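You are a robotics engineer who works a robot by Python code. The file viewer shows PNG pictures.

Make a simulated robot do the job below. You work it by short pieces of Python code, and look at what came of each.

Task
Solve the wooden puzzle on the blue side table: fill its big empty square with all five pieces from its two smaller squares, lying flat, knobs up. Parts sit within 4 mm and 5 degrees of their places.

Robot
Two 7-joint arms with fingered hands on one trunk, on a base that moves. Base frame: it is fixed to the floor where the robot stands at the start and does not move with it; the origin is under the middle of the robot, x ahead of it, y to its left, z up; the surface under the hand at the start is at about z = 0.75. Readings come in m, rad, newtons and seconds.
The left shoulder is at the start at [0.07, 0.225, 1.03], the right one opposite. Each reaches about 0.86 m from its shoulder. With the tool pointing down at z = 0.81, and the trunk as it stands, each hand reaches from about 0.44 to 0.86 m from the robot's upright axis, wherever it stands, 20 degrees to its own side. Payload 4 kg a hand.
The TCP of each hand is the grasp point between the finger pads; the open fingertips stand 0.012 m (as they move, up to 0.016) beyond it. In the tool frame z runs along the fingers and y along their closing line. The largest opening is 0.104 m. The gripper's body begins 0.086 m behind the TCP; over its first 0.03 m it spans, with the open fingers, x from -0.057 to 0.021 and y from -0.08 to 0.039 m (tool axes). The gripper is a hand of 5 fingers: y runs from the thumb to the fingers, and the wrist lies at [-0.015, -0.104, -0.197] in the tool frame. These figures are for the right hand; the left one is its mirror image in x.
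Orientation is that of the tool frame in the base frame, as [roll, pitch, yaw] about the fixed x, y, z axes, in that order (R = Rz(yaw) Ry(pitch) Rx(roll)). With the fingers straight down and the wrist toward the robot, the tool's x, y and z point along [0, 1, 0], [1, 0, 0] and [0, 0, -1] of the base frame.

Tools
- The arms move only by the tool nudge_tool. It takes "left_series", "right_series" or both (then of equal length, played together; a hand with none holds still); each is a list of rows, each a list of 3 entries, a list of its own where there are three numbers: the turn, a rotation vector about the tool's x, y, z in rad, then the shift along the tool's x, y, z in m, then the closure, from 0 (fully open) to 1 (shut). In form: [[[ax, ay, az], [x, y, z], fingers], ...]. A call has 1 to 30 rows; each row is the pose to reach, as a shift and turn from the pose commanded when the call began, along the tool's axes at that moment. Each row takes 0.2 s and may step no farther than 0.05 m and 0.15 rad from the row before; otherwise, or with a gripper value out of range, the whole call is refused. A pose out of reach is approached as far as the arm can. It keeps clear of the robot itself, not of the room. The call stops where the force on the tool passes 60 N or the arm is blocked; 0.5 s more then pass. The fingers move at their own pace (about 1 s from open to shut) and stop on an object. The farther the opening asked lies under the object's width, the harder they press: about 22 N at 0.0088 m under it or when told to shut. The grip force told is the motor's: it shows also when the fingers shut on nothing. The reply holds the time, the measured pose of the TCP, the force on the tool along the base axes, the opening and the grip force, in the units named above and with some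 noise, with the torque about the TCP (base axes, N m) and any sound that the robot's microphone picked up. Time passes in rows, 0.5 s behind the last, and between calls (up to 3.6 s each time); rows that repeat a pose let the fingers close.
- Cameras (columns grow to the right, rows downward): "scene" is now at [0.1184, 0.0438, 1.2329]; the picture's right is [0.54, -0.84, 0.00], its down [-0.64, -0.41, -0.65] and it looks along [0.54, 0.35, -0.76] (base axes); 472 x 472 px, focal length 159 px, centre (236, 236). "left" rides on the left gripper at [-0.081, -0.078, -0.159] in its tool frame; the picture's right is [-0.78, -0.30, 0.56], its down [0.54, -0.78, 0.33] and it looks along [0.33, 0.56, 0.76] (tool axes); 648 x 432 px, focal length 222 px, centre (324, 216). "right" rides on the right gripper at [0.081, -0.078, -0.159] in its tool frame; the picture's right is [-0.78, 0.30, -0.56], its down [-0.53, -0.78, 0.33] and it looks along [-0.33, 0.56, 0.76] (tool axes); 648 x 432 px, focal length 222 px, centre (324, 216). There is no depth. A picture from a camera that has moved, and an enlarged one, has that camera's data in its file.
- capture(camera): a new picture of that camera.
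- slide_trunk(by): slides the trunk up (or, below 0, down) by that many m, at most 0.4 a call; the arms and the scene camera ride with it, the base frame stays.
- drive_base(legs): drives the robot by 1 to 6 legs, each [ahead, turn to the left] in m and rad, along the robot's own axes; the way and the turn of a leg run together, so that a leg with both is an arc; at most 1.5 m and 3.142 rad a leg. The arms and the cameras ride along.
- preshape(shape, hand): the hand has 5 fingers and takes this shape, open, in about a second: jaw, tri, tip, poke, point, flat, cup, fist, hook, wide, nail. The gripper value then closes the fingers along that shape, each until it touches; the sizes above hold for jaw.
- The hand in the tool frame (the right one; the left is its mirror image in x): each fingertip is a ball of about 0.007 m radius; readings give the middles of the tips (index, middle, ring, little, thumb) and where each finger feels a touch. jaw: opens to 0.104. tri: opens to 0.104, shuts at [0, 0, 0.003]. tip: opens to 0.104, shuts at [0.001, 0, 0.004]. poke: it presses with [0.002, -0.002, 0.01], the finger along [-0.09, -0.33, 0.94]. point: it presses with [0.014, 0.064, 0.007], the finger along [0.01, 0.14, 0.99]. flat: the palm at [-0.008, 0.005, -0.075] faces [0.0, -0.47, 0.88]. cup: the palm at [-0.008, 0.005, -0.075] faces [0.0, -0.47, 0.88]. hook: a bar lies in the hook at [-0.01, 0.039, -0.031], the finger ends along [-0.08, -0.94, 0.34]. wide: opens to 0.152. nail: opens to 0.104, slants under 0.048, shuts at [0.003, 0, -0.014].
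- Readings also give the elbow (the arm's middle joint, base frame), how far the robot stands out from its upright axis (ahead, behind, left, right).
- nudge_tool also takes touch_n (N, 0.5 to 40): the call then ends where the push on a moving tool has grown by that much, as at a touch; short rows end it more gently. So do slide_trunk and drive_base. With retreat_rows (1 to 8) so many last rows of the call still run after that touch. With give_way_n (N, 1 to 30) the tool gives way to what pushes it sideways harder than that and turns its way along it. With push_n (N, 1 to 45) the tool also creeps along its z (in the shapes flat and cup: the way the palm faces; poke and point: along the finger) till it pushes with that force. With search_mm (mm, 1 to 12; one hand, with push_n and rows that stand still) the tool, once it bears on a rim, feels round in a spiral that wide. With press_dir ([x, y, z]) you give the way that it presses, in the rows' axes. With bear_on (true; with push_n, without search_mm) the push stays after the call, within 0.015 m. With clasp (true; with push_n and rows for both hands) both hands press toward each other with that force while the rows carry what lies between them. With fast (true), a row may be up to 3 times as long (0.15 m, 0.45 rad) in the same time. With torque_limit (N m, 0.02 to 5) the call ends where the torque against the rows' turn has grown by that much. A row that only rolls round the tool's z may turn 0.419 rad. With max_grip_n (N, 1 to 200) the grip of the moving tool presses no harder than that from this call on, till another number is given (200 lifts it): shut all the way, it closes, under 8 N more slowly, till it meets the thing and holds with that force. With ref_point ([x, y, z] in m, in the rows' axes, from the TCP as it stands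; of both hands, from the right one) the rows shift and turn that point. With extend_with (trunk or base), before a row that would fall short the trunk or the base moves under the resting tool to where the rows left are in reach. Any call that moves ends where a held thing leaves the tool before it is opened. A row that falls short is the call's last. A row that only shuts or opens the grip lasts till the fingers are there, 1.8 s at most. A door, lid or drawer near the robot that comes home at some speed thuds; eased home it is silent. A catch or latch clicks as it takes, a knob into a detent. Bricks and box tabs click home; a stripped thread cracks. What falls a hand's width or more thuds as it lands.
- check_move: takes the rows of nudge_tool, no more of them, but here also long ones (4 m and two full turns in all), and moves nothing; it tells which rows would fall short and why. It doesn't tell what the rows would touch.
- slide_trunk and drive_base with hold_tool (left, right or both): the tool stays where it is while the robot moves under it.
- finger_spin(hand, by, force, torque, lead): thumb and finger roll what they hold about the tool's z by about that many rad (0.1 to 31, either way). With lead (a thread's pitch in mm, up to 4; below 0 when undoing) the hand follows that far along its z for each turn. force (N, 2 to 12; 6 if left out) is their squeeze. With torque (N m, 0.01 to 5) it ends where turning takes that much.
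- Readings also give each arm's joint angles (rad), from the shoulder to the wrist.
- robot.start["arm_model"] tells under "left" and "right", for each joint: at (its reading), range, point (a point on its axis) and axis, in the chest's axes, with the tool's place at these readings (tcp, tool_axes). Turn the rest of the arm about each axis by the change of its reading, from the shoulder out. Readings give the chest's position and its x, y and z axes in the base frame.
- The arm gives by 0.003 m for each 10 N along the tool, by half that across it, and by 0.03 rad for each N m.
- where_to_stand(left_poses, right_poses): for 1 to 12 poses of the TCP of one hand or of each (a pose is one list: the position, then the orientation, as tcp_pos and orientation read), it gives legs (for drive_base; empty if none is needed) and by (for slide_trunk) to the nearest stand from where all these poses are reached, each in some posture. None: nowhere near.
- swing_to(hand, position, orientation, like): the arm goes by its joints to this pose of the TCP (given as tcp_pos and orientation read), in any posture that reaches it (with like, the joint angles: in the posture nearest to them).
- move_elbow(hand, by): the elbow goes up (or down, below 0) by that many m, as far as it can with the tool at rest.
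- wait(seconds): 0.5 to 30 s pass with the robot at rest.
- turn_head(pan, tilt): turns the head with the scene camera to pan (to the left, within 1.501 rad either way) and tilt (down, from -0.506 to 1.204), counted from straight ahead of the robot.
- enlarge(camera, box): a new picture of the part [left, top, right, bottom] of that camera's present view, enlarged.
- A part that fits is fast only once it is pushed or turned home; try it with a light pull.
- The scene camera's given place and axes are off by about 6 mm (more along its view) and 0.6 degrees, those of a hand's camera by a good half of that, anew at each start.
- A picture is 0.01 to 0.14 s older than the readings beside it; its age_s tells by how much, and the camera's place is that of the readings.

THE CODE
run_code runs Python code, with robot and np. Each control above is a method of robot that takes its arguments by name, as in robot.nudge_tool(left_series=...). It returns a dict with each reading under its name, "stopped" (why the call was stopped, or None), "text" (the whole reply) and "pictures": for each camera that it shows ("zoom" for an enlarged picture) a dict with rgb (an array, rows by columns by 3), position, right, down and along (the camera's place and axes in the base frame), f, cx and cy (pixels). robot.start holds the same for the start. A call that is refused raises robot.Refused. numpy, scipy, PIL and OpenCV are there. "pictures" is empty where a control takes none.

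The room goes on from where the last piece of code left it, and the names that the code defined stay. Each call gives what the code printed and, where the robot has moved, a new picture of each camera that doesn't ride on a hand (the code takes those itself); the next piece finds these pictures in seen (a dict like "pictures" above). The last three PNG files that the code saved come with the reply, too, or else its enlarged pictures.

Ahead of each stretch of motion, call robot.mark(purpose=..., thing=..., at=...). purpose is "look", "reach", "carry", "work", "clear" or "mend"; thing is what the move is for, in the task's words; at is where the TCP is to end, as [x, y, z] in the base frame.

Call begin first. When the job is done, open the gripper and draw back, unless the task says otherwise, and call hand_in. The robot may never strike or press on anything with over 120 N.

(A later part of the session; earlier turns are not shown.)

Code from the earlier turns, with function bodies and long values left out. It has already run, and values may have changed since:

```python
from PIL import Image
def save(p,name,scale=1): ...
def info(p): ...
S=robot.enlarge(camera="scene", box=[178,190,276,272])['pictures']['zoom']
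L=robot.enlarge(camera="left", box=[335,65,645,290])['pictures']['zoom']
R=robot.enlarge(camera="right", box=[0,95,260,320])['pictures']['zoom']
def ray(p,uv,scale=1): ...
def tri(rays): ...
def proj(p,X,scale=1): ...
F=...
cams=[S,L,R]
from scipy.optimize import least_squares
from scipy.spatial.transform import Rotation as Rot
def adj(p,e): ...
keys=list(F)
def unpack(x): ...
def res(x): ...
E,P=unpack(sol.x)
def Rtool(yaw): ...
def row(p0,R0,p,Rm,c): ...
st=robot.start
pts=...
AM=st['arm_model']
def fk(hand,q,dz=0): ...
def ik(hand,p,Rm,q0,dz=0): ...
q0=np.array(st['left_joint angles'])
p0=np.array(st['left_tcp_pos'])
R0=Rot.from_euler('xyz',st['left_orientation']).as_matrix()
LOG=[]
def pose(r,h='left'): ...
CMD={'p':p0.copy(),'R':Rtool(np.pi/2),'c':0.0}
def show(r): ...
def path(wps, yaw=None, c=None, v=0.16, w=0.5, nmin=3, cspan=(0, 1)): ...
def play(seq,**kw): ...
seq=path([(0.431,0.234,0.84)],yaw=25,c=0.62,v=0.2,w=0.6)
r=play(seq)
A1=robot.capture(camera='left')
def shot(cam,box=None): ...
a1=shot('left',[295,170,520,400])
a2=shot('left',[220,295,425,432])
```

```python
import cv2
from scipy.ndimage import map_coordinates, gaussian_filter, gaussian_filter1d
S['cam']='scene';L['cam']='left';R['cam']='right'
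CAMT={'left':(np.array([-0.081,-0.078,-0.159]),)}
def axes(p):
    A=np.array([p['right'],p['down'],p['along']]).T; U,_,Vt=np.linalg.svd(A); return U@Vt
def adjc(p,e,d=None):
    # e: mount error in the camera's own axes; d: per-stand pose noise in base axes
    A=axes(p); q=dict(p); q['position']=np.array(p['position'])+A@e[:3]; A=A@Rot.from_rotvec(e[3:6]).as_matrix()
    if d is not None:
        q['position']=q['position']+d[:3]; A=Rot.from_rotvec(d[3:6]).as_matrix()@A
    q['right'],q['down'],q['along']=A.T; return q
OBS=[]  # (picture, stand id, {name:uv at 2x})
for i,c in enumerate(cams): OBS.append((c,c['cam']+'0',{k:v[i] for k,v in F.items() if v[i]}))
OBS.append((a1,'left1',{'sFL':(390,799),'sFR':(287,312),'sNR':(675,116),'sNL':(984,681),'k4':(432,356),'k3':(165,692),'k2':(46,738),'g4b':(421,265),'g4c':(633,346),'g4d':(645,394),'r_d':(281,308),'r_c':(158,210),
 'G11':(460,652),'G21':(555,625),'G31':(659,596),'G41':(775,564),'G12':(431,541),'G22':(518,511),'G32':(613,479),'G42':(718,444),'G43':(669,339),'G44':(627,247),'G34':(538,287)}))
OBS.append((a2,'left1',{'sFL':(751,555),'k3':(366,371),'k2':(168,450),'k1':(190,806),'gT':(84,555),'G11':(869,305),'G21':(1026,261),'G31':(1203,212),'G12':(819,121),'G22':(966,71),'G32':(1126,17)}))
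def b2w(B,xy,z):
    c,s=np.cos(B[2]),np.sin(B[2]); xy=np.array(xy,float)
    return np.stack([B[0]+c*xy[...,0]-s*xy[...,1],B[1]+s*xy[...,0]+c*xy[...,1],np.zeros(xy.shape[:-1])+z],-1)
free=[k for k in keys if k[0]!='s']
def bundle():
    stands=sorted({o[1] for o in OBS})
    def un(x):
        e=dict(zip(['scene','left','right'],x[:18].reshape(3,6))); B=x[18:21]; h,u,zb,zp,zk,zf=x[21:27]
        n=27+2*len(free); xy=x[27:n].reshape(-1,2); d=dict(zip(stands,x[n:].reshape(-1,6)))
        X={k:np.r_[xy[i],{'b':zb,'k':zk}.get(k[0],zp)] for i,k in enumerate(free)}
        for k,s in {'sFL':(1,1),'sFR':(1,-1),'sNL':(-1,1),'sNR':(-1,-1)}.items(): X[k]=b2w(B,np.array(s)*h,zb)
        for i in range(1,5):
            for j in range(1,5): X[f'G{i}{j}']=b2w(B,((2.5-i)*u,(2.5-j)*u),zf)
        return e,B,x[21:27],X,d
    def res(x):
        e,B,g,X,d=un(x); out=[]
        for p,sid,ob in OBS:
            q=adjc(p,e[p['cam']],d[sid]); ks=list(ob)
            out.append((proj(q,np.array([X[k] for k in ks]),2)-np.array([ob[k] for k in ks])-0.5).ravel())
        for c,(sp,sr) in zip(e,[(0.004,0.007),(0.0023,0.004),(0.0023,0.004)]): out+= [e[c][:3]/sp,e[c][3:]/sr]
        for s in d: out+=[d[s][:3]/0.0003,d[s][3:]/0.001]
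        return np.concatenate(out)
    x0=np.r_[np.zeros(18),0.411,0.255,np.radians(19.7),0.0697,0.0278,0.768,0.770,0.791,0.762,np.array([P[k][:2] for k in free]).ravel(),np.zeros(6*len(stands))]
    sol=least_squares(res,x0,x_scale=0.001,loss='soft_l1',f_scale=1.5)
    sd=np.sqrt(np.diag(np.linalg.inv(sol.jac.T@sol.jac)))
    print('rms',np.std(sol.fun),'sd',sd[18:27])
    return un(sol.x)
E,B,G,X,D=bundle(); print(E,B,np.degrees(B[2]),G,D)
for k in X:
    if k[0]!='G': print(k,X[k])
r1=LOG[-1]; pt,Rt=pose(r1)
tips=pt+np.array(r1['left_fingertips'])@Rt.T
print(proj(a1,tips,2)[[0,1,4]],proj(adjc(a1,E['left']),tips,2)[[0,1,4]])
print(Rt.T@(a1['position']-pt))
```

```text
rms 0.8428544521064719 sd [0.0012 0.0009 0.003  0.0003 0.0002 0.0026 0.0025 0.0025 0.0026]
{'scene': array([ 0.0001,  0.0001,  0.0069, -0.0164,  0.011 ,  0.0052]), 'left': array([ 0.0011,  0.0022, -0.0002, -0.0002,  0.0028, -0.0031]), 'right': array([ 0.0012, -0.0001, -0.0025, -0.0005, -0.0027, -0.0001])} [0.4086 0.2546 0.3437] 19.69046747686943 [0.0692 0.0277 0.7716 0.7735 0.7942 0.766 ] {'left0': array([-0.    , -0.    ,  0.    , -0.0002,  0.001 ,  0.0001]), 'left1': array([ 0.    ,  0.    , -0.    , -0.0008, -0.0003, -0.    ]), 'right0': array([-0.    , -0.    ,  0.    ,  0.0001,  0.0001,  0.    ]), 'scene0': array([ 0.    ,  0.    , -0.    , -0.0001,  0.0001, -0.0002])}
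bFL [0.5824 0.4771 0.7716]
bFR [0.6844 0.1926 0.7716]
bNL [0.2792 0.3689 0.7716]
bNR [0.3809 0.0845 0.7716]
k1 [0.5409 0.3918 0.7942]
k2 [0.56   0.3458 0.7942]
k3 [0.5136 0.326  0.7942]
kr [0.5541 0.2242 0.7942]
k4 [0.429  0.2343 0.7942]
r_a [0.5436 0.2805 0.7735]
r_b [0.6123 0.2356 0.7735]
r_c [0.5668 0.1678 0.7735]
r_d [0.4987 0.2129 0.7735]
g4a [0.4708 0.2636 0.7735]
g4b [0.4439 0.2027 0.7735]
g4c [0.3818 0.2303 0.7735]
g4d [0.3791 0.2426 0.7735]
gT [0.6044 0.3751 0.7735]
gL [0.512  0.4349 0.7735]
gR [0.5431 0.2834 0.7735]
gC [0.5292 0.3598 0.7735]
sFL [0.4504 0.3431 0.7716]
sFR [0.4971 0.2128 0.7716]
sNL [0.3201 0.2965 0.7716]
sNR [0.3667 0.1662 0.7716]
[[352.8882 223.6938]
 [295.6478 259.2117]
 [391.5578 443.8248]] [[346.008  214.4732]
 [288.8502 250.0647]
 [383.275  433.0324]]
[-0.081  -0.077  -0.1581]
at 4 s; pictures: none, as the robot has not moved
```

```python
from PIL import ImageDraw
def cal(p): return adjc(p,E[p['cam']])
def overlay(p,name,polys=(),balls=(),scale=2,q=None):
    q=q or cal(p)
    im=Image.fromarray(p['rgb']).resize((p['rgb'].shape[1]*scale,p['rgb'].shape[0]*scale),Image.LANCZOS); d=ImageDraw.Draw(im)
    for pl,col in polys:
        uv=proj(q,np.array(pl),scale)-0.5; d.line([tuple(x) for x in np.r_[uv,uv[:1]]],fill=col,width=1)
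    for c,rad,col in balls:
        v=c-q['position'];v/=np.linalg.norm(v); a=np.cross(v,[0.3,0.2,1]);a/=np.linalg.norm(a);b=np.cross(v,a)
        t=np.linspace(0,2*np.pi,40)[:,None]; uv=proj(q,c+rad*(np.cos(t)*a+np.sin(t)*b),scale)-0.5
        d.line([tuple(x) for x in uv],fill=col,width=1)
    im.save(name)
def circ(c,rad,z):
    t=np.linspace(0,2*np.pi,40); return np.c_[c[0]+rad*np.cos(t),c[1]+rad*np.sin(t),z+0*t]
a3=shot('left',[280,205,410,305])
a3b=dict(a3); a3b['rgb']=(255*(a3['rgb']/255.)**0.65).astype(np.uint8)
overlay(a3b,'a.png',[(circ(X['k4'],0.0075,G[4]),'red'),(circ(X['k4'],0.0075,G[3]),'yellow')],[(t,0.007,'red') for t in tips[[0,1,4]]])
```

```text
at 4 s; pictures: a.png
```

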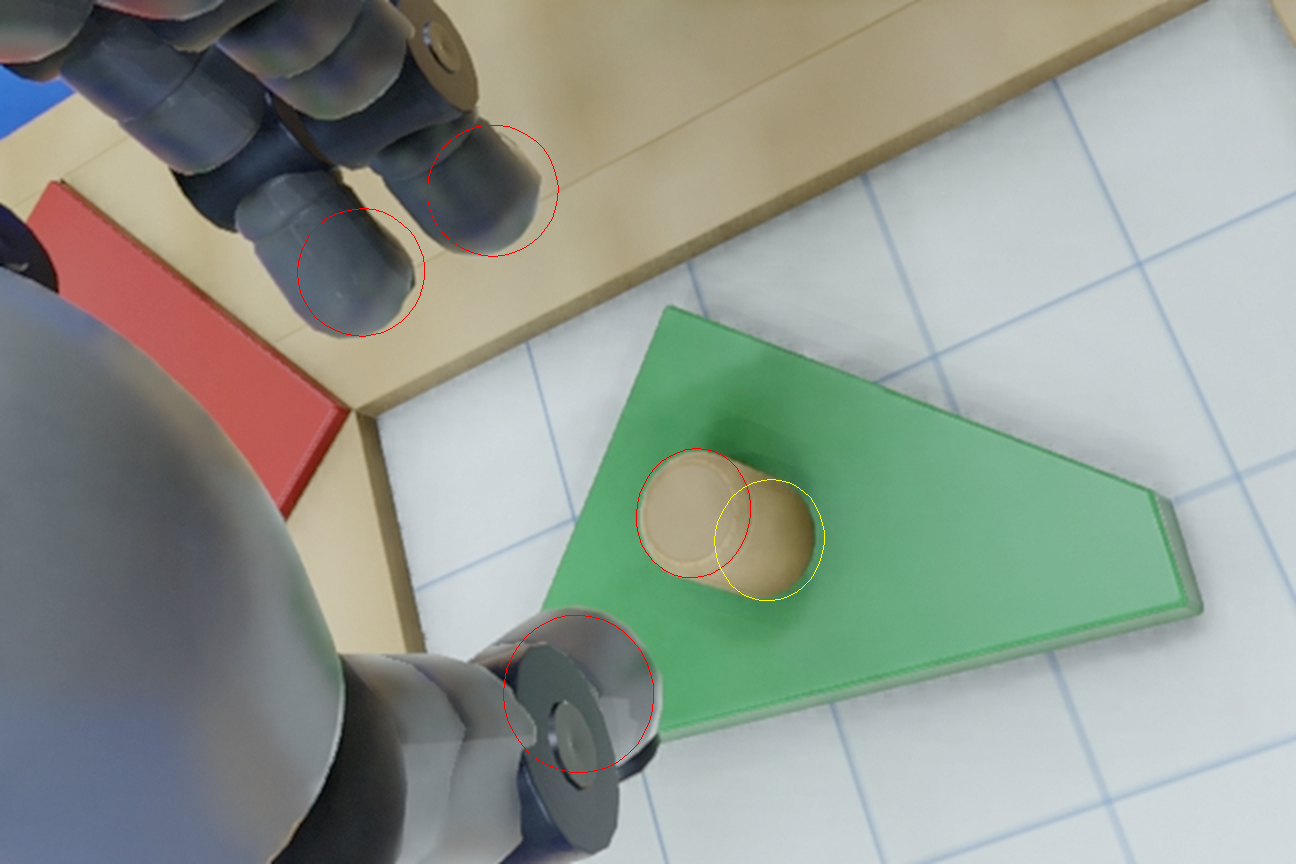

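```python
def grasp_xy(k,yaw):
    return np.array(k[:2])-Rtool(np.radians(yaw))[:2,1]*0.001
g=np.r_[grasp_xy(X['k4'],25)+[0.0004,0.0],0.789]
robot.mark(purpose="reach",thing="loose green piece",at=list(map(float,g)))
r=play(path([g],c=0.68,v=0.08)); show(r)
b1=shot('left',[280,170,520,400]); save(b1,'a.png',2)
pt,Rt=pose(r); tips=pt+np.array(r['left_fingertips'])@Rt.T
b2=shot('left',[280,205,410,305])
overlay(b2,'b.png',[(circ(X['k4'],0.0075,G[4]),'red'),(circ(X['k4'],0.0075,G[3]),'yellow')],[(t,0.007,'red') for t in tips[[0,1,4]]])
s1=shot('scene',[200,200,279,265]); save(s1,'c.png',2)
```

```text
stopped None
  t 5.9
  left_tcp_pos [0.4288, 0.2353, 0.7883]
  left_orientation [-3.139, -0.001, 0.439]
  left_wrist_force [0.1, -0.2, -0.5]
  left_moment [0.01, 0.0, -0.04]
  left_grip_width 0.0319
  left_gripper_force 0.0
  left_shape tri
  left_fingertips [[-0.0096, 0.0233, 0.0048], [0.0093, 0.0239, 0.0042], [0.0249, -0.0072, -0.0561], [0.0358, -0.008, -0.0616], [0.0, -0.0239, 0.0025]]
  left_joint angles [-0.881, 1.943, 0.62, 2.121, 1.969, -0.611, -0.56]
  left_elbow [0.1821, 0.5263, 1.0969]
  chest position [-0.0001, -0.0007, 1.028]
at 6 s; pictures: scene, a.png, b.png, c.png
```

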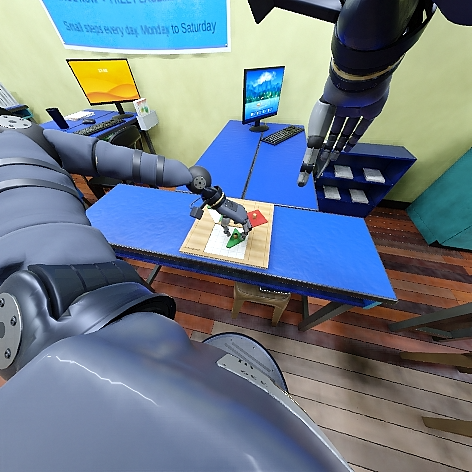

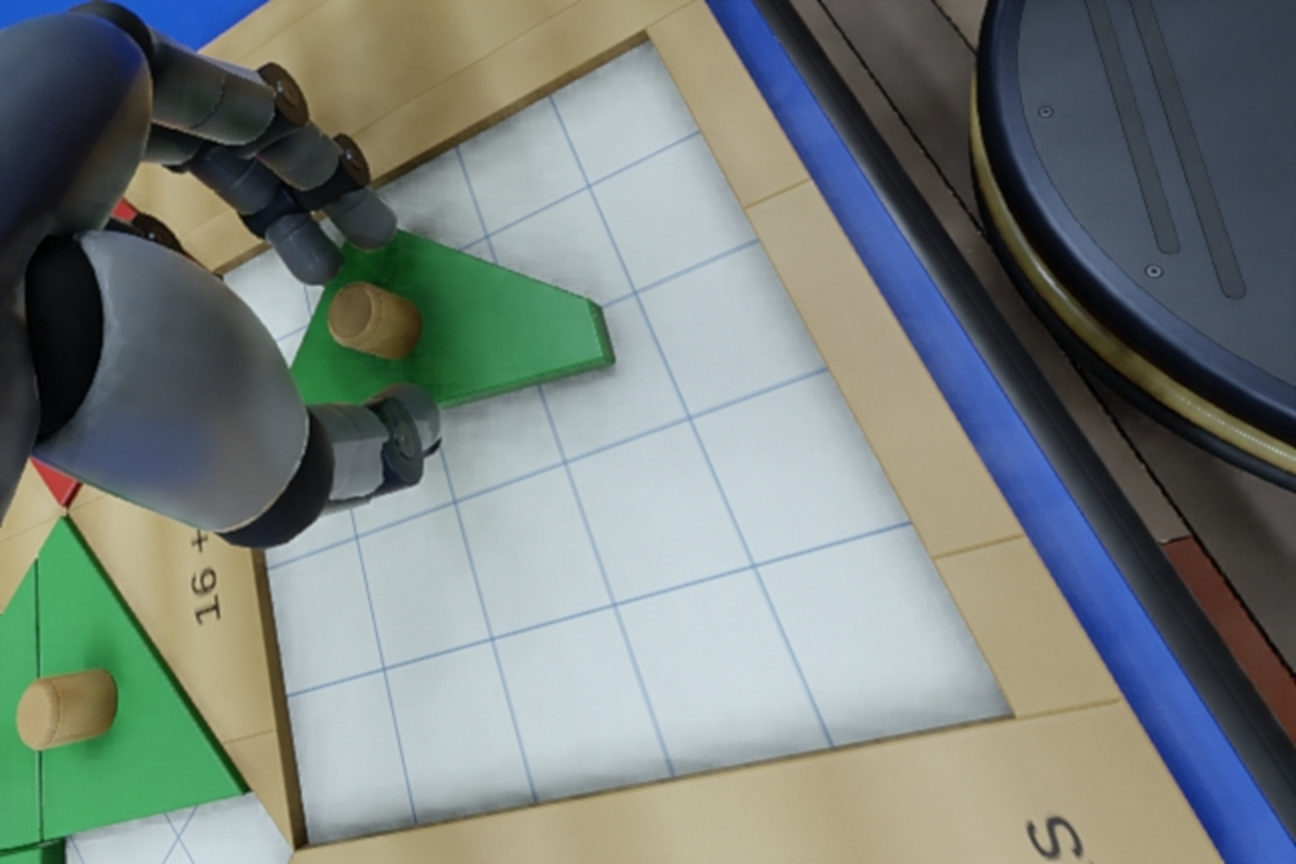

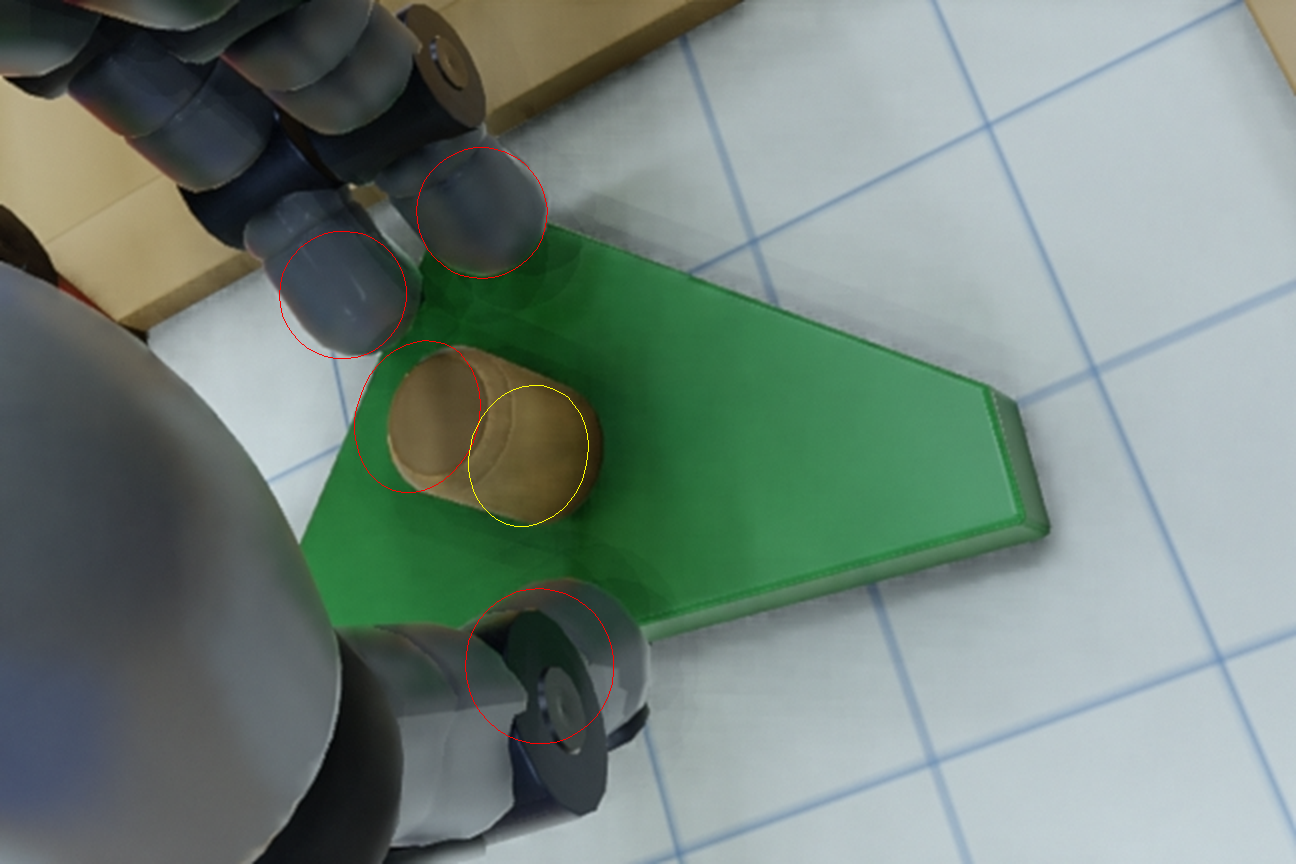

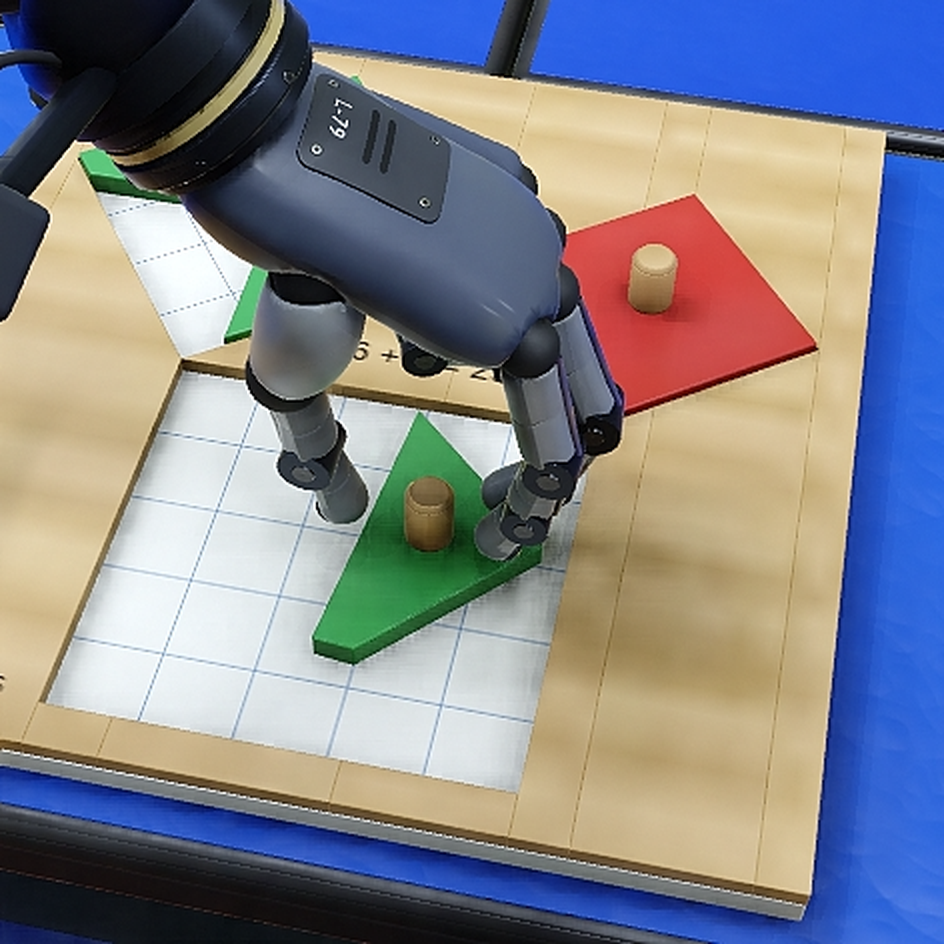

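```python
b1n=shot('left',[280,170,520,400]); print(info(b1),info(b1n))
print(np.abs(b1n['rgb'].astype(int)-b1['rgb']).mean())
g0=cv2.cvtColor(b1['rgb'],cv2.COLOR_RGB2GRAY).astype(np.float32);g1=cv2.cvtColor(b1n['rgb'],cv2.COLOR_RGB2GRAY).astype(np.float32)
print(cv2.phaseCorrelate(g0[150:430,230:500],g1[150:430,230:500]))
OBS.append((b1,'left2',{'sFL':(295,851),'sNL':(1014,717),'sNR':(647,30),'k3':(38,714),'g4c':(589,301),'g4d':(603,361),
 'G11':(385,668),'G21':(493,638),'G31':(615,603),'G41':(753,565),'G12':(356,537),'G22':(455,502),'G32':(566,462),'G42':(689,417),'G43':(635,292),'G44':(589,186),'G34':(488,236)}))
OBS.append((b2,'left2',{'k4':(442,414),'g4c':(988,387),'g4d':(1023,520),'G44':(989,124),'G43':(1095,371),'G42':(1221,659),'G32':(933,762),'G34':(753,243)}))
E,B,G,X,D=bundle(); print(E,B,np.degrees(B[2]),G,D)
for k in X:
    if k[0] in 'ks': print(k,X[k])
print(Rt.T@(X['k4']-pt))
overlay(b2,'b.png',[(circ(X['k4'],0.0075,G[4]),'red'),(circ(X['k4'],0.0075,G[3]),'yellow')],[(t,0.007,'red') for t in tips[[0,1,4]]])
```

```text
{'position': array([0.3205, 0.2697, 0.9467]), 'right': array([-0.8295, -0.0597, -0.5553]), 'down': array([ 0.1531,  0.9319, -0.3287]), 'along': array([ 0.5371, -0.3577, -0.7639]), 'f': 416.2, 'cx': 181.3, 'cy': 86.4, 'age_s': 0.121, 'cam': 'left'} {'position': array([0.3205, 0.2697, 0.9467]), 'right': array([-0.8295, -0.0597, -0.5553]), 'down': array([ 0.1531,  0.9319, -0.3287]), 'along': array([ 0.5371, -0.3577, -0.7639]), 'f': 416.2, 'cx': 181.3, 'cy': 86.4, 'age_s': 0.121, 'cam': 'left'}
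0.8807144013869836
((-0.026246628385877102, -0.0027743182504593733), 0.9539977889983252)
rms 0.9513343288187175 sd [0.0011 0.001  0.0029 0.0003 0.0001 0.0022 0.0022 0.0022 0.0022]
{'scene': array([-0.0002,  0.0003,  0.0065, -0.0168,  0.0105,  0.0055]), 'left': array([ 0.0003,  0.0031,  0.0001, -0.0005,  0.0032, -0.0029]), 'right': array([ 0.0011, -0.0004, -0.0025, -0.001 , -0.0036, -0.0001])} [0.4086 0.2554 0.343 ] 19.652656189365615 [0.0694 0.0279 0.7704 0.7723 0.7932 0.7648] {'left0': array([-0.    , -0.    ,  0.    , -0.0001,  0.0009, -0.    ]), 'left1': array([-0.0008,  0.0001, -0.0002, -0.0007,  0.0011, -0.0002]), 'left2': array([ 0.0014, -0.0001,  0.0001, -0.0001, -0.0016,  0.0003]), 'right0': array([-0.    ,  0.    ,  0.    ,  0.0001,  0.0002,  0.    ]), 'scene0': array([ 0.    ,  0.    , -0.    , -0.0001,  0.0001, -0.0002])}
k1 [0.5411 0.3929 0.7932]
k2 [0.5603 0.3467 0.7932]
k3 [0.5136 0.3269 0.7932]
kr [0.5543 0.2249 0.7932]
k4 [0.4291 0.2348 0.7932]
sFL [0.4506 0.3441 0.7704]
sFR [0.4973 0.2134 0.7704]
sNL [0.3199 0.2975 0.7704]
sNR [0.3665 0.1667 0.7704]
[ 0.0001  0.0006 -0.0049]
at 6 s; pictures: b.png
```

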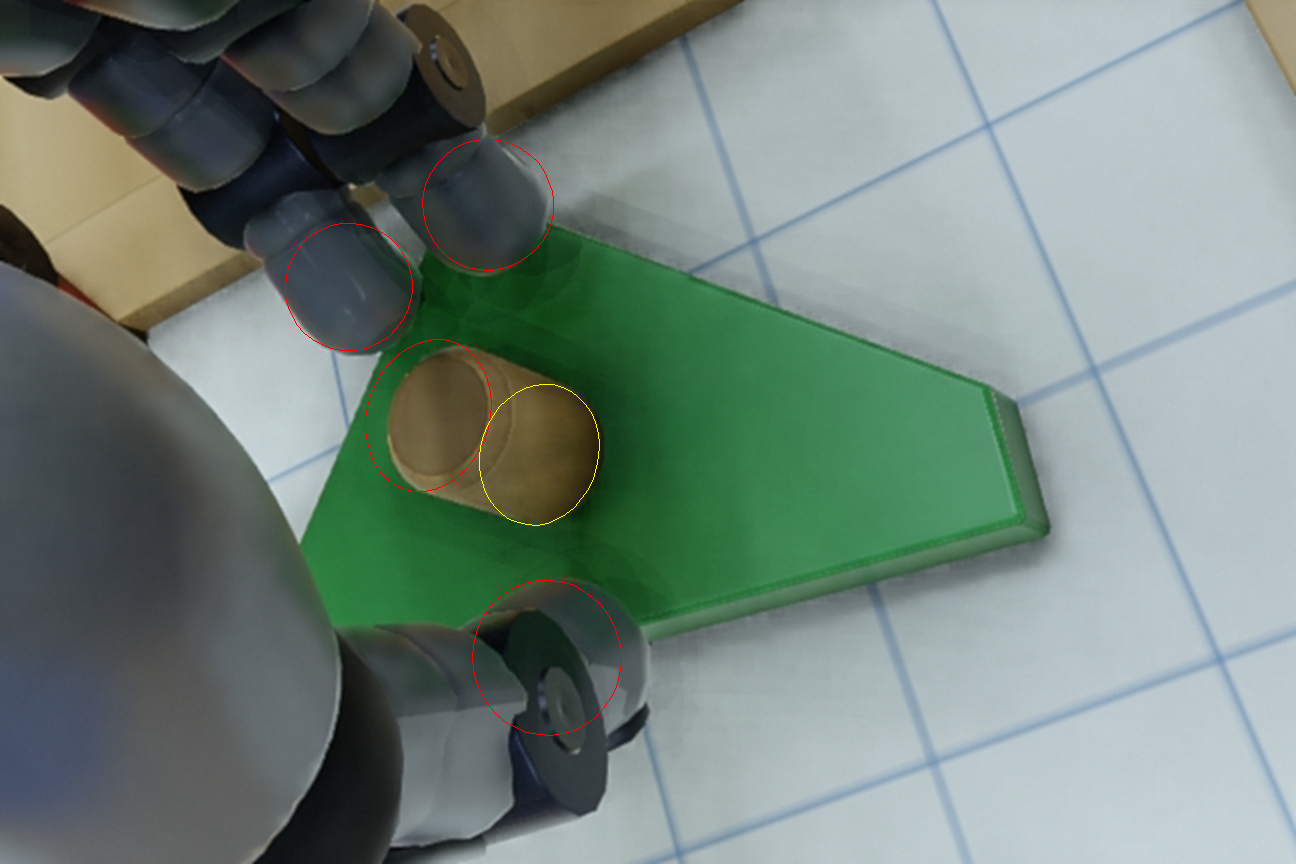

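```python
robot.mark(purpose="reach",thing="loose green piece",at=list(map(float,CMD['p'])))
r=play([(CMD['p'],CMD['R'],1.0)],max_grip_n=12); show(r)
c1=shot('left',[280,170,520,400]); save(c1,'a.png',2)
c2=shot('left',[280,205,410,305]); save(c2,'b.png',2)
s2=shot('scene',[200,200,279,265]); save(s2,'c.png',2)
print(info(c1))
```

```text
stopped None
  t 7.4
  left_tcp_pos [0.4284, 0.2353, 0.7881]
  left_orientation [-3.139, -0.001, 0.439]
  left_wrist_force [0.4, -0.5, 0.0]
  left_mean force [0.09, 0.02, 0.38]
  left_moment [-0.02, -0.01, -0.04]
  left_grip_width 0.0072
  left_gripper_force 8.5
  left_shape tri
  left_fingertips [[-0.0093, 0.0092, 0.0042], [0.0087, 0.0122, 0.0036], [0.0249, -0.0072, -0.0561], [0.036, -0.0076, -0.0621], [-0.0005, -0.0107, 0.0028]]
  left_touch [[-0.0037, 0.0062, 0.0041], [0.006, 0.0082, 0.0039], None, None, [0.0014, -0.0066, 0.0025]]
  left_joint angles [-0.881, 1.943, 0.618, 2.122, 1.967, -0.609, -0.559]
  left_elbow [0.1821, 0.5263, 1.0969]
  chest position [-0.0, -0.0005, 1.028]
{'position': array([0.3203, 0.2697, 0.9465]), 'right': array([-0.8295, -0.0593, -0.5554]), 'down': array([ 0.1535,  0.9319, -0.3286]), 'along': array([ 0.5371, -0.3578, -0.7639]), 'f': 416.2, 'cx': 181.3, 'cy': 86.4, 'age_s': 0.115, 'cam': 'left'}
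at 7 s; pictures: scene, a.png, b.png, c.png
```

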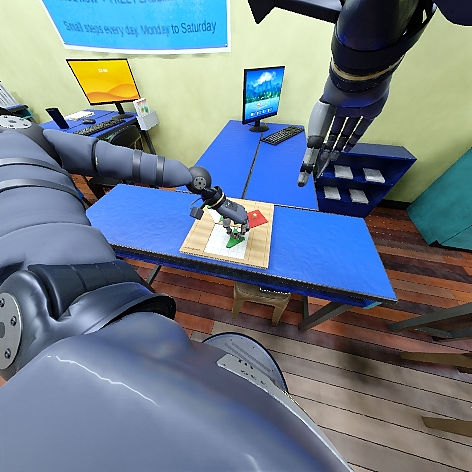

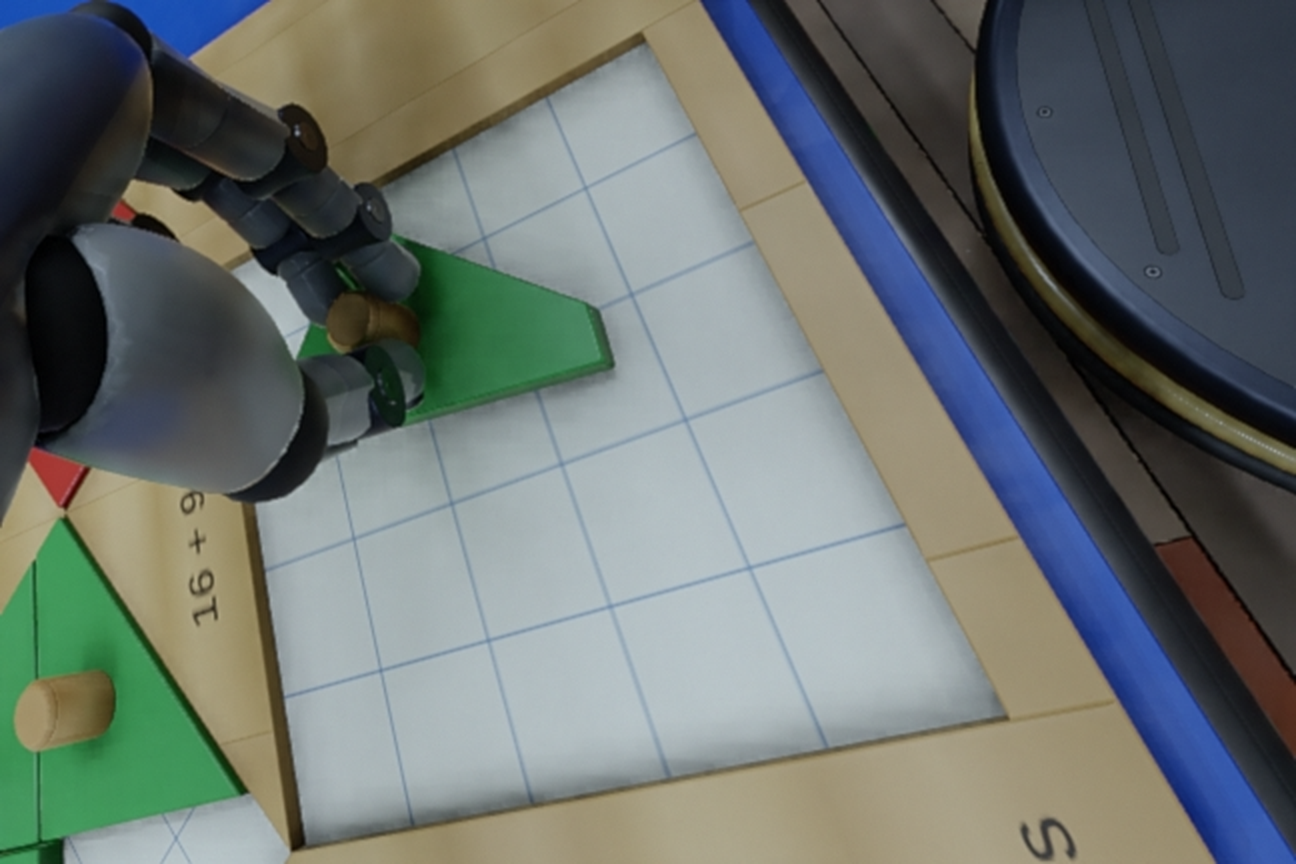

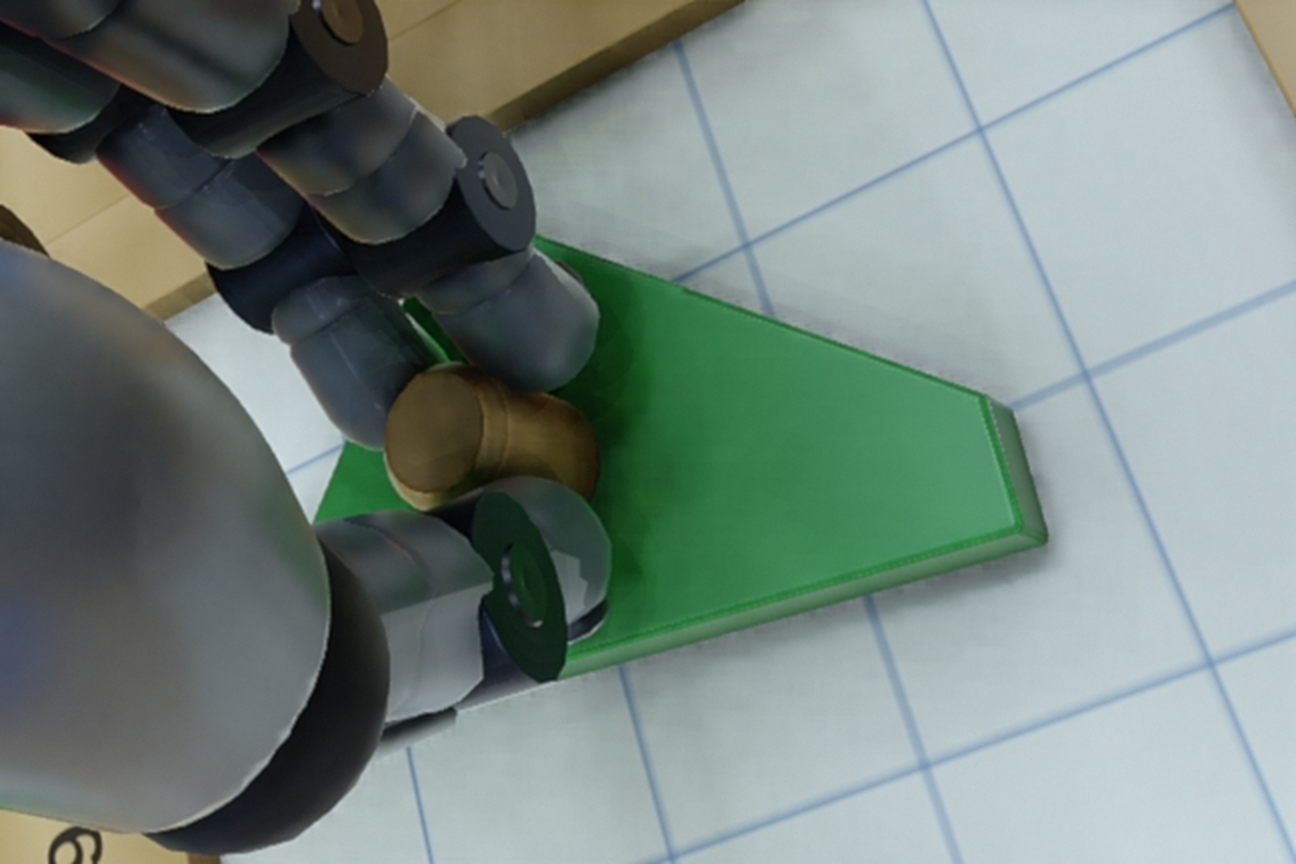

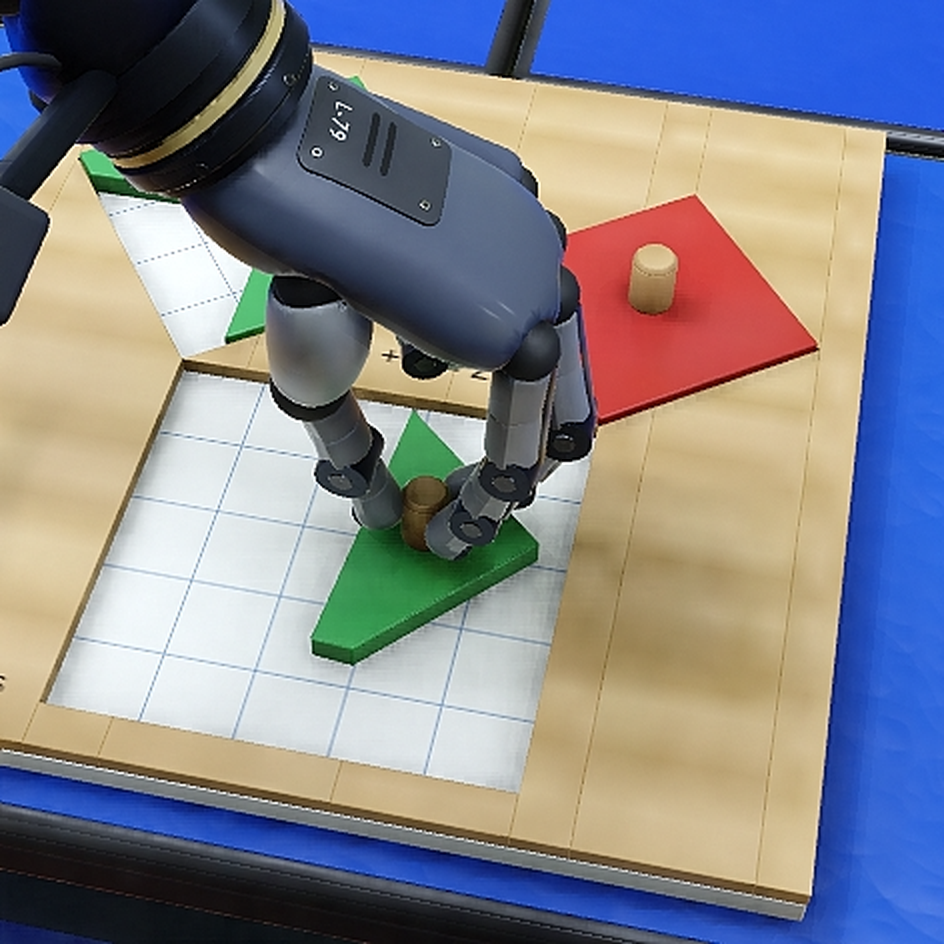

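```python
M={'B':B.copy(),'h':G[0],'u':G[1],'zb':G[2],'dep':G[2]-G[5],'th':G[3]-G[5],'ins':0.0006,'bx0':-0.0835,'bx1':0.2385,'by0':-0.1507,'by1':0.1507}
def w2b(Bq,p):
    c,s=np.cos(Bq[2]),np.sin(Bq[2]); d=np.array(p)[...,:2]-Bq[:2]
    return np.stack([c*d[...,0]+s*d[...,1],-s*d[...,0]+c*d[...,1]],-1)
print([w2b(B,X[k]) for k in ['bFL','bFR','bNL','bNR']])
def inset(V,d):
    V=np.array(V,float); n=len(V); out=[]
    for i in range(n):
        e0=V[i]-V[i-1];e1=V[(i+1)%n]-V[i]; n0=np.array([-e0[1],e0[0]])/np.linalg.norm(e0); n1=np.array([-e1[1],e1[0]])/np.linalg.norm(e1)
        out.append(V[i]+np.linalg.solve(np.array([n0,n1]),[d,d]))
    return np.array(out)
KN=np.array([0.85,0.93])
def shape(kind,m):
    u=m['u']
    V=(np.array([[0,0],[2.5,0],[0.4,2.8],[0,2.5]])-KN)*u if kind=='g' else np.array([[-1.5,-1.5],[1.5,-1.5],[1.5,1.5],[-1.5,1.5]])*u
    return inset(V,m['ins'])
def piece3(kind,ps,m):
    # ps: x,y,yaw (board frame), lift, tilt about board x, tilt about board y ; returns top and bottom rings in the base frame
    V=shape(kind,m); Rm=Rot.from_rotvec([ps[4],ps[5],0]).as_matrix()@Rot.from_euler('z',ps[2]).as_matrix()
    out=[]
    for dz in (0,-m['th']):
        Q=np.c_[V,np.zeros(4)+dz]@Rm.T+[ps[0],ps[1],m['zb']-m['dep']+m['th']+ps[3]]
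        out.append(b2w(m['B'],Q[:,:2],Q[:,2]))
    return out
def board_edges(m):
    h,u,zb=m['h'],m['u'],m['zb']; zf=zb-m['dep']; Ed={}
    for i in range(1,5):
        Ed[f'gx{i}']=b2w(m['B'],[[(2.5-i)*u,-h],[(2.5-i)*u,h]],zf); Ed[f'gy{i}']=b2w(m['B'],[[-h,(2.5-i)*u],[h,(2.5-i)*u]],zf)
    sq=np.array([[-h,-h],[h,-h],[h,h],[-h,h]]); bo=np.array([[m['bx0'],m['by0']],[m['bx1'],m['by0']],[m['bx1'],m['by1']],[m['bx0'],m['by1']]])
    for i in range(4):
        Ed[f'rt{i}']=b2w(m['B'],sq[[i,(i+1)%4]],zb); Ed[f'rb{i}']=b2w(m['B'],sq[[i,(i+1)%4]],zf); Ed[f'ot{i}']=b2w(m['B'],bo[[i,(i+1)%4]],zb)
    return Ed
def all_edges(m,pcs):
    Ed=board_edges(m)
    for name,(kind,ps) in pcs.items():
        t,b=piece3(kind,ps,m)
        for i in range(4):
            Ed[f'{name}:t{i}']=t[[i,(i+1)%4]]; Ed[f'{name}:b{i}']=b[[i,(i+1)%4]]
    return Ed
def cls(c):
    r,g,b=[c[...,i] for i in range(3)]; s=r+g+b+1e-6
    return {'g':(g>1.18*r)&(g>1.12*b)&(g>35),'r':(r>1.7*g)&(r>50),'wood':(r>1.2*b)&(r>g*0.99)&(r<1.55*g)&(r>55),
            'white':(np.max(c,-1)-np.min(c,-1)<0.17*np.max(c,-1))&(s>330),'blue':(b>1.6*r)&(b>90)}
def facing(seg,cam):  # outward side (right of a CCW edge) faces the camera
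    e=seg[1]-seg[0]; n=np.array([e[1],-e[0],0]); return n@(cam-seg.mean(0))/np.linalg.norm(n)/np.linalg.norm(cam-seg.mean(0))
def find(p,q,Ed,pcs,wmm=1.5,step=0.002):
    im=p['rgb'].astype(np.float32)
    if '_sm' not in p: p['_sm']=cv2.GaussianBlur(im,(0,0),0.7)
    im=p['_sm']; H,W=im.shape[:2]; out=[]
    for k,seg in Ed.items():
        Ln=np.linalg.norm(seg[1]-seg[0]); n=max(4,int(Ln/step/(2 if k[0]=='o' else 1))); t=np.linspace(0.0015/Ln,1-0.0015/Ln,n)
        Xs=seg[0]+t[:,None]*(seg[1]-seg[0]); dep=(Xs-q['position'])@q['along']
        if dep.min()<0.03: continue
        uv=proj(q,Xs); e=uv[-1]-uv[0]; e/=np.linalg.norm(e); nn=np.array([-e[1],e[0]])
        ee=seg[1]-seg[0]; outw=np.array([ee[1],-ee[0],0])/Ln
        if (proj(q,Xs[0]+outw*0.001)-uv[0])@nn<0: nn=-nn   # nn points outward
        ppm=q['f']/dep.mean()/1000; w=max(2.0,wmm*ppm); off=max(2.0,0.9*ppm); fc=facing(seg,q['position'])
        s=np.arange(-w-off-1,w+off+1.01,0.25); pts=uv[:,None,:]+s[None,:,None]*nn-0.5
        ok=(pts[...,0].min(1)>1)&(pts[...,0].max(1)<W-2)&(pts[...,1].min(1)>1)&(pts[...,1].max(1)<H-2)
        if not ok.any(): continue
        pr=sum(np.stack([map_coordinates(im[...,c],[pts[...,1]+a*e[1],pts[...,0]+a*e[0]],order=1,mode='nearest') for c in range(3)],-1) for a in(-1.5,0,1.5))/3
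        d=lambda x:gaussian_filter1d(x,2.5,axis=1,order=1)*4
        lum=pr.mean(-1); tot=pr.sum(-1)+20; wd=(pr[...,0]-pr[...,2])/tot*400
        if ':' in k:
            kind=pcs[k.split(':')[0]][0]; col=((pr[...,1]-(pr[...,0]+pr[...,2])/2) if kind=='g' else (pr[...,0]-pr[...,1]))
            top=k.split(':')[1][0]=='t'; side=fc*0.008*1000*ppm
            if top and fc<=0: sc=np.sqrt((d(pr)**2).sum(-1))*(d(col)<0); test=lambda a,b:a[kind]&(b['white']|b['wood']|b['r' if kind=='g' else 'g']);thr=6
            elif top and side>2.5: sc=-d(lum); test=lambda a,b:a[kind];thr=2.5
            elif (not top) and fc>0: sc=np.sqrt((d(pr)**2).sum(-1))*(d(col)<0); test=lambda a,b:a[kind]&b['white'];thr=6
            else: continue
        elif k[0]=='g':
            x=pr[...,0]; sc=gaussian_filter1d(x,max(3,0.3*ppm*4),axis=1,order=2)*max(3,0.3*ppm*4)**2; test=lambda a,b:a['white']&b['white'];thr=2
        elif k[:2]=='rt':
            if fc>=0: sc=d(wd); test=lambda a,b:a['white']&b['wood'];thr=4
            elif -fc*5.5*ppm>2.5: sc=d(lum); test=lambda a,b:a['wood']&b['wood'];thr=4
            else: continue
        elif k[:2]=='rb':
            if fc<0: sc=-d(pr[...,2]); test=lambda a,b:a['white']&b['wood'];thr=6
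            else: continue
        else:
            if fc<0: sc=-d(pr[...,0]); test=lambda a,b:a['wood']&~b['wood']&b['blue'];thr=6
            else: continue
        sc=np.where(np.abs(s)<=w,sc,-1); j=sc.argmax(1); I=np.arange(n); jo=int(off*4)
        good=ok&(sc[I,j]>thr)&(np.abs(s[j])<w-0.3)&test(cls(pr[I,j-jo]),cls(pr[I,np.minimum(j+jo,len(s)-1)]))
        if good.sum()>=3: out.append((k,uv[good]+s[j][good,None]*nn,ppm))
    return out
def eres(q,Ed,found):
    o=[]
    for k,uv,ppm in found:
        a,b=proj(q,Ed[k]); e=(b-a)/np.linalg.norm(b-a)
        o.append(((uv-a)@np.array([-e[1],e[0]]))/np.hypot(0.35,0.15*ppm))
    return np.concatenate(o) if o else np.zeros(0)
def draw(p,q,Ed,found,name,scale=2,only=None):
    im=Image.fromarray(p['rgb']).resize((p['rgb'].shape[1]*scale,p['rgb'].shape[0]*scale),Image.LANCZOS); d=ImageDraw.Draw(im)
    for k,seg in Ed.items():
        if (':t' in k or k[:2]=='rt'): d.line([tuple(x) for x in proj(q,seg,scale)-0.5],fill='yellow' if ':' in k else 'cyan')
    for k,uv,_ in found:
        for x in uv*scale-0.5: d.ellipse([x[0]-1,x[1]-1,x[0]+1,x[1]+1],fill='magenta' if ':' in k else 'red')
    im.save(name)
def pb(k,yaw): return np.r_[w2b(B,X[k]),np.radians(yaw),0,0,0]
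PC={'g1':('g',pb('k1',0)),'g2':('g',pb('k2',-90)),'g3':('g',pb('k3',180)),'g4':('g',pb('k4',46.3)),'r':('r',pb('kr',36.87))}
bo=np.array([w2b(B,X[k]) for k in ['bFL','bFR','bNL','bNR']]); M.update(bx0=bo[2:,0].mean(),bx1=bo[:2,0].mean(),by0=bo[[1,3],1].mean(),by1=bo[[0,2],1].mean())
PICS=[(S,'scene0'),(L,'left0'),(R,'right0'),(a1,'left1'),(a2,'left1'),(a3,'left1'),(b1,'left2'),(b2,'left2')]
mk=['h','u','zb','dep','th','ins','bx0','bx1','by0','by1']
stands=sorted({s for _,s in PICS})
def un(x):
    e=dict(zip(['scene','left','right'],x[:18].reshape(3,6))); m={'B':x[18:21]}; m.update(zip(mk,x[21:31]))
    pcs={k:(PC[k][0],np.r_[x[31+3*i:34+3*i],0,0,0]) for i,k in enumerate(PC)}
    return e,m,pcs,dict(zip(stands,x[46:].reshape(-1,6)))
x=np.r_[E['scene'],E['left'],E['right'],B,[M[k] for k in mk],np.concatenate([PC[k][1][:3] for k in PC]),np.concatenate([D[s] for s in stands])]
for wmm in (2,1.2,0.9):
    e,m,pcs,d=un(x); Ed=all_edges(m,pcs); FD=[find(p,adjc(p,e[p['cam']],d[s]),Ed,pcs,wmm) for p,s in PICS]
    def res(x):
        e,m,pcs,d=un(x); Ed=all_edges(m,pcs)
        out=[eres(adjc(p,e[p['cam']],d[s]),Ed,f) for (p,s),f in zip(PICS,FD)]
        for c,(sp,sr) in zip(e,[(0.004,0.007),(0.0023,0.004),(0.0023,0.004)]): out+= [e[c][:3]/sp,e[c][3:]/sr]
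        for s in d: out+=[d[s][:3]/0.0005,d[s][3:]/0.0012]
        return np.concatenate(out)
    nd=len(res(x))-18-6*len(stands)
    def rr(x):
        v=res(x); v[:nd]=np.sign(v[:nd])*np.sqrt(np.log1p(v[:nd]**2))*0.6; return v
    sol=least_squares(rr,x,x_scale=0.001,max_nfev=15); x=sol.x; print(nd,np.median(np.abs(res(x)[:nd])))
e,m,pcs,d=un(x); print(e,m,d); 
for k in pcs: print(k,pcs[k][1][:2],np.degrees(pcs[k][1][2]))
Ed=all_edges(m,pcs)
for i,n in [(0,'a.png'),(3,'b.png'),(2,'c.png')]:
    p,s=PICS[i]; draw(p,adjc(p,e[p['cam']],d[s]),Ed,FD[i],n)
```

```text
[array([0.2391, 0.1514]), array([ 0.2394, -0.1516]), array([-0.0836,  0.1515]), array([-0.0836, -0.1514])]
7150 0.34001995939923846
7543 0.3697040040056964
7538 0.5019846179225642
{'scene': array([-0.0015,  0.002 ,  0.0057, -0.0149,  0.0131,  0.0038]), 'left': array([ 0.0006,  0.0036,  0.0004, -0.0001,  0.0035, -0.0026]), 'right': array([ 0.0011, -0.0017, -0.0033, -0.0023, -0.0018, -0.0027])} {'B': array([0.4089, 0.2556, 0.3424]), 'h': np.float64(0.07003963659208252), 'u': np.float64(0.02803340286675891), 'zb': np.float64(0.7686631684953925), 'dep': np.float64(0.005496123000537866), 'th': np.float64(0.008008989899773913), 'ins': np.float64(0.000738617677301251), 'bx0': np.float64(-0.08391660332718359), 'bx1': np.float64(0.24122340041843301), 'by0': np.float64(-0.15223739390554483), 'by1': np.float64(0.1523210666865436)} {'left0': array([-0.0002, -0.0001, -0.    ,  0.0006,  0.001 ,  0.0013]), 'left1': array([-0.0009, -0.0001, -0.0001,  0.0003,  0.0019, -0.0011]), 'left2': array([ 0.0011,  0.0001,  0.    , -0.0015, -0.0015, -0.0001]), 'right0': array([-0.    ,  0.0001,  0.0002, -0.0001,  0.0003,  0.0001]), 'scene0': array([ 0.    ,  0.    , -0.0001, -0.0004,  0.0003, -0.0003])}
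g1 [0.1725 0.0846] 0.06477448040937586
g2 [0.1752 0.0355] -89.95141461755253
g3 [0.1249 0.033 ] 180.08104285516228
g4 [ 0.0134 -0.0275] 46.41388625911014
r [ 0.1292 -0.0783] 36.96116311901283
at 7 s; pictures: a.png, b.png, c.png
```

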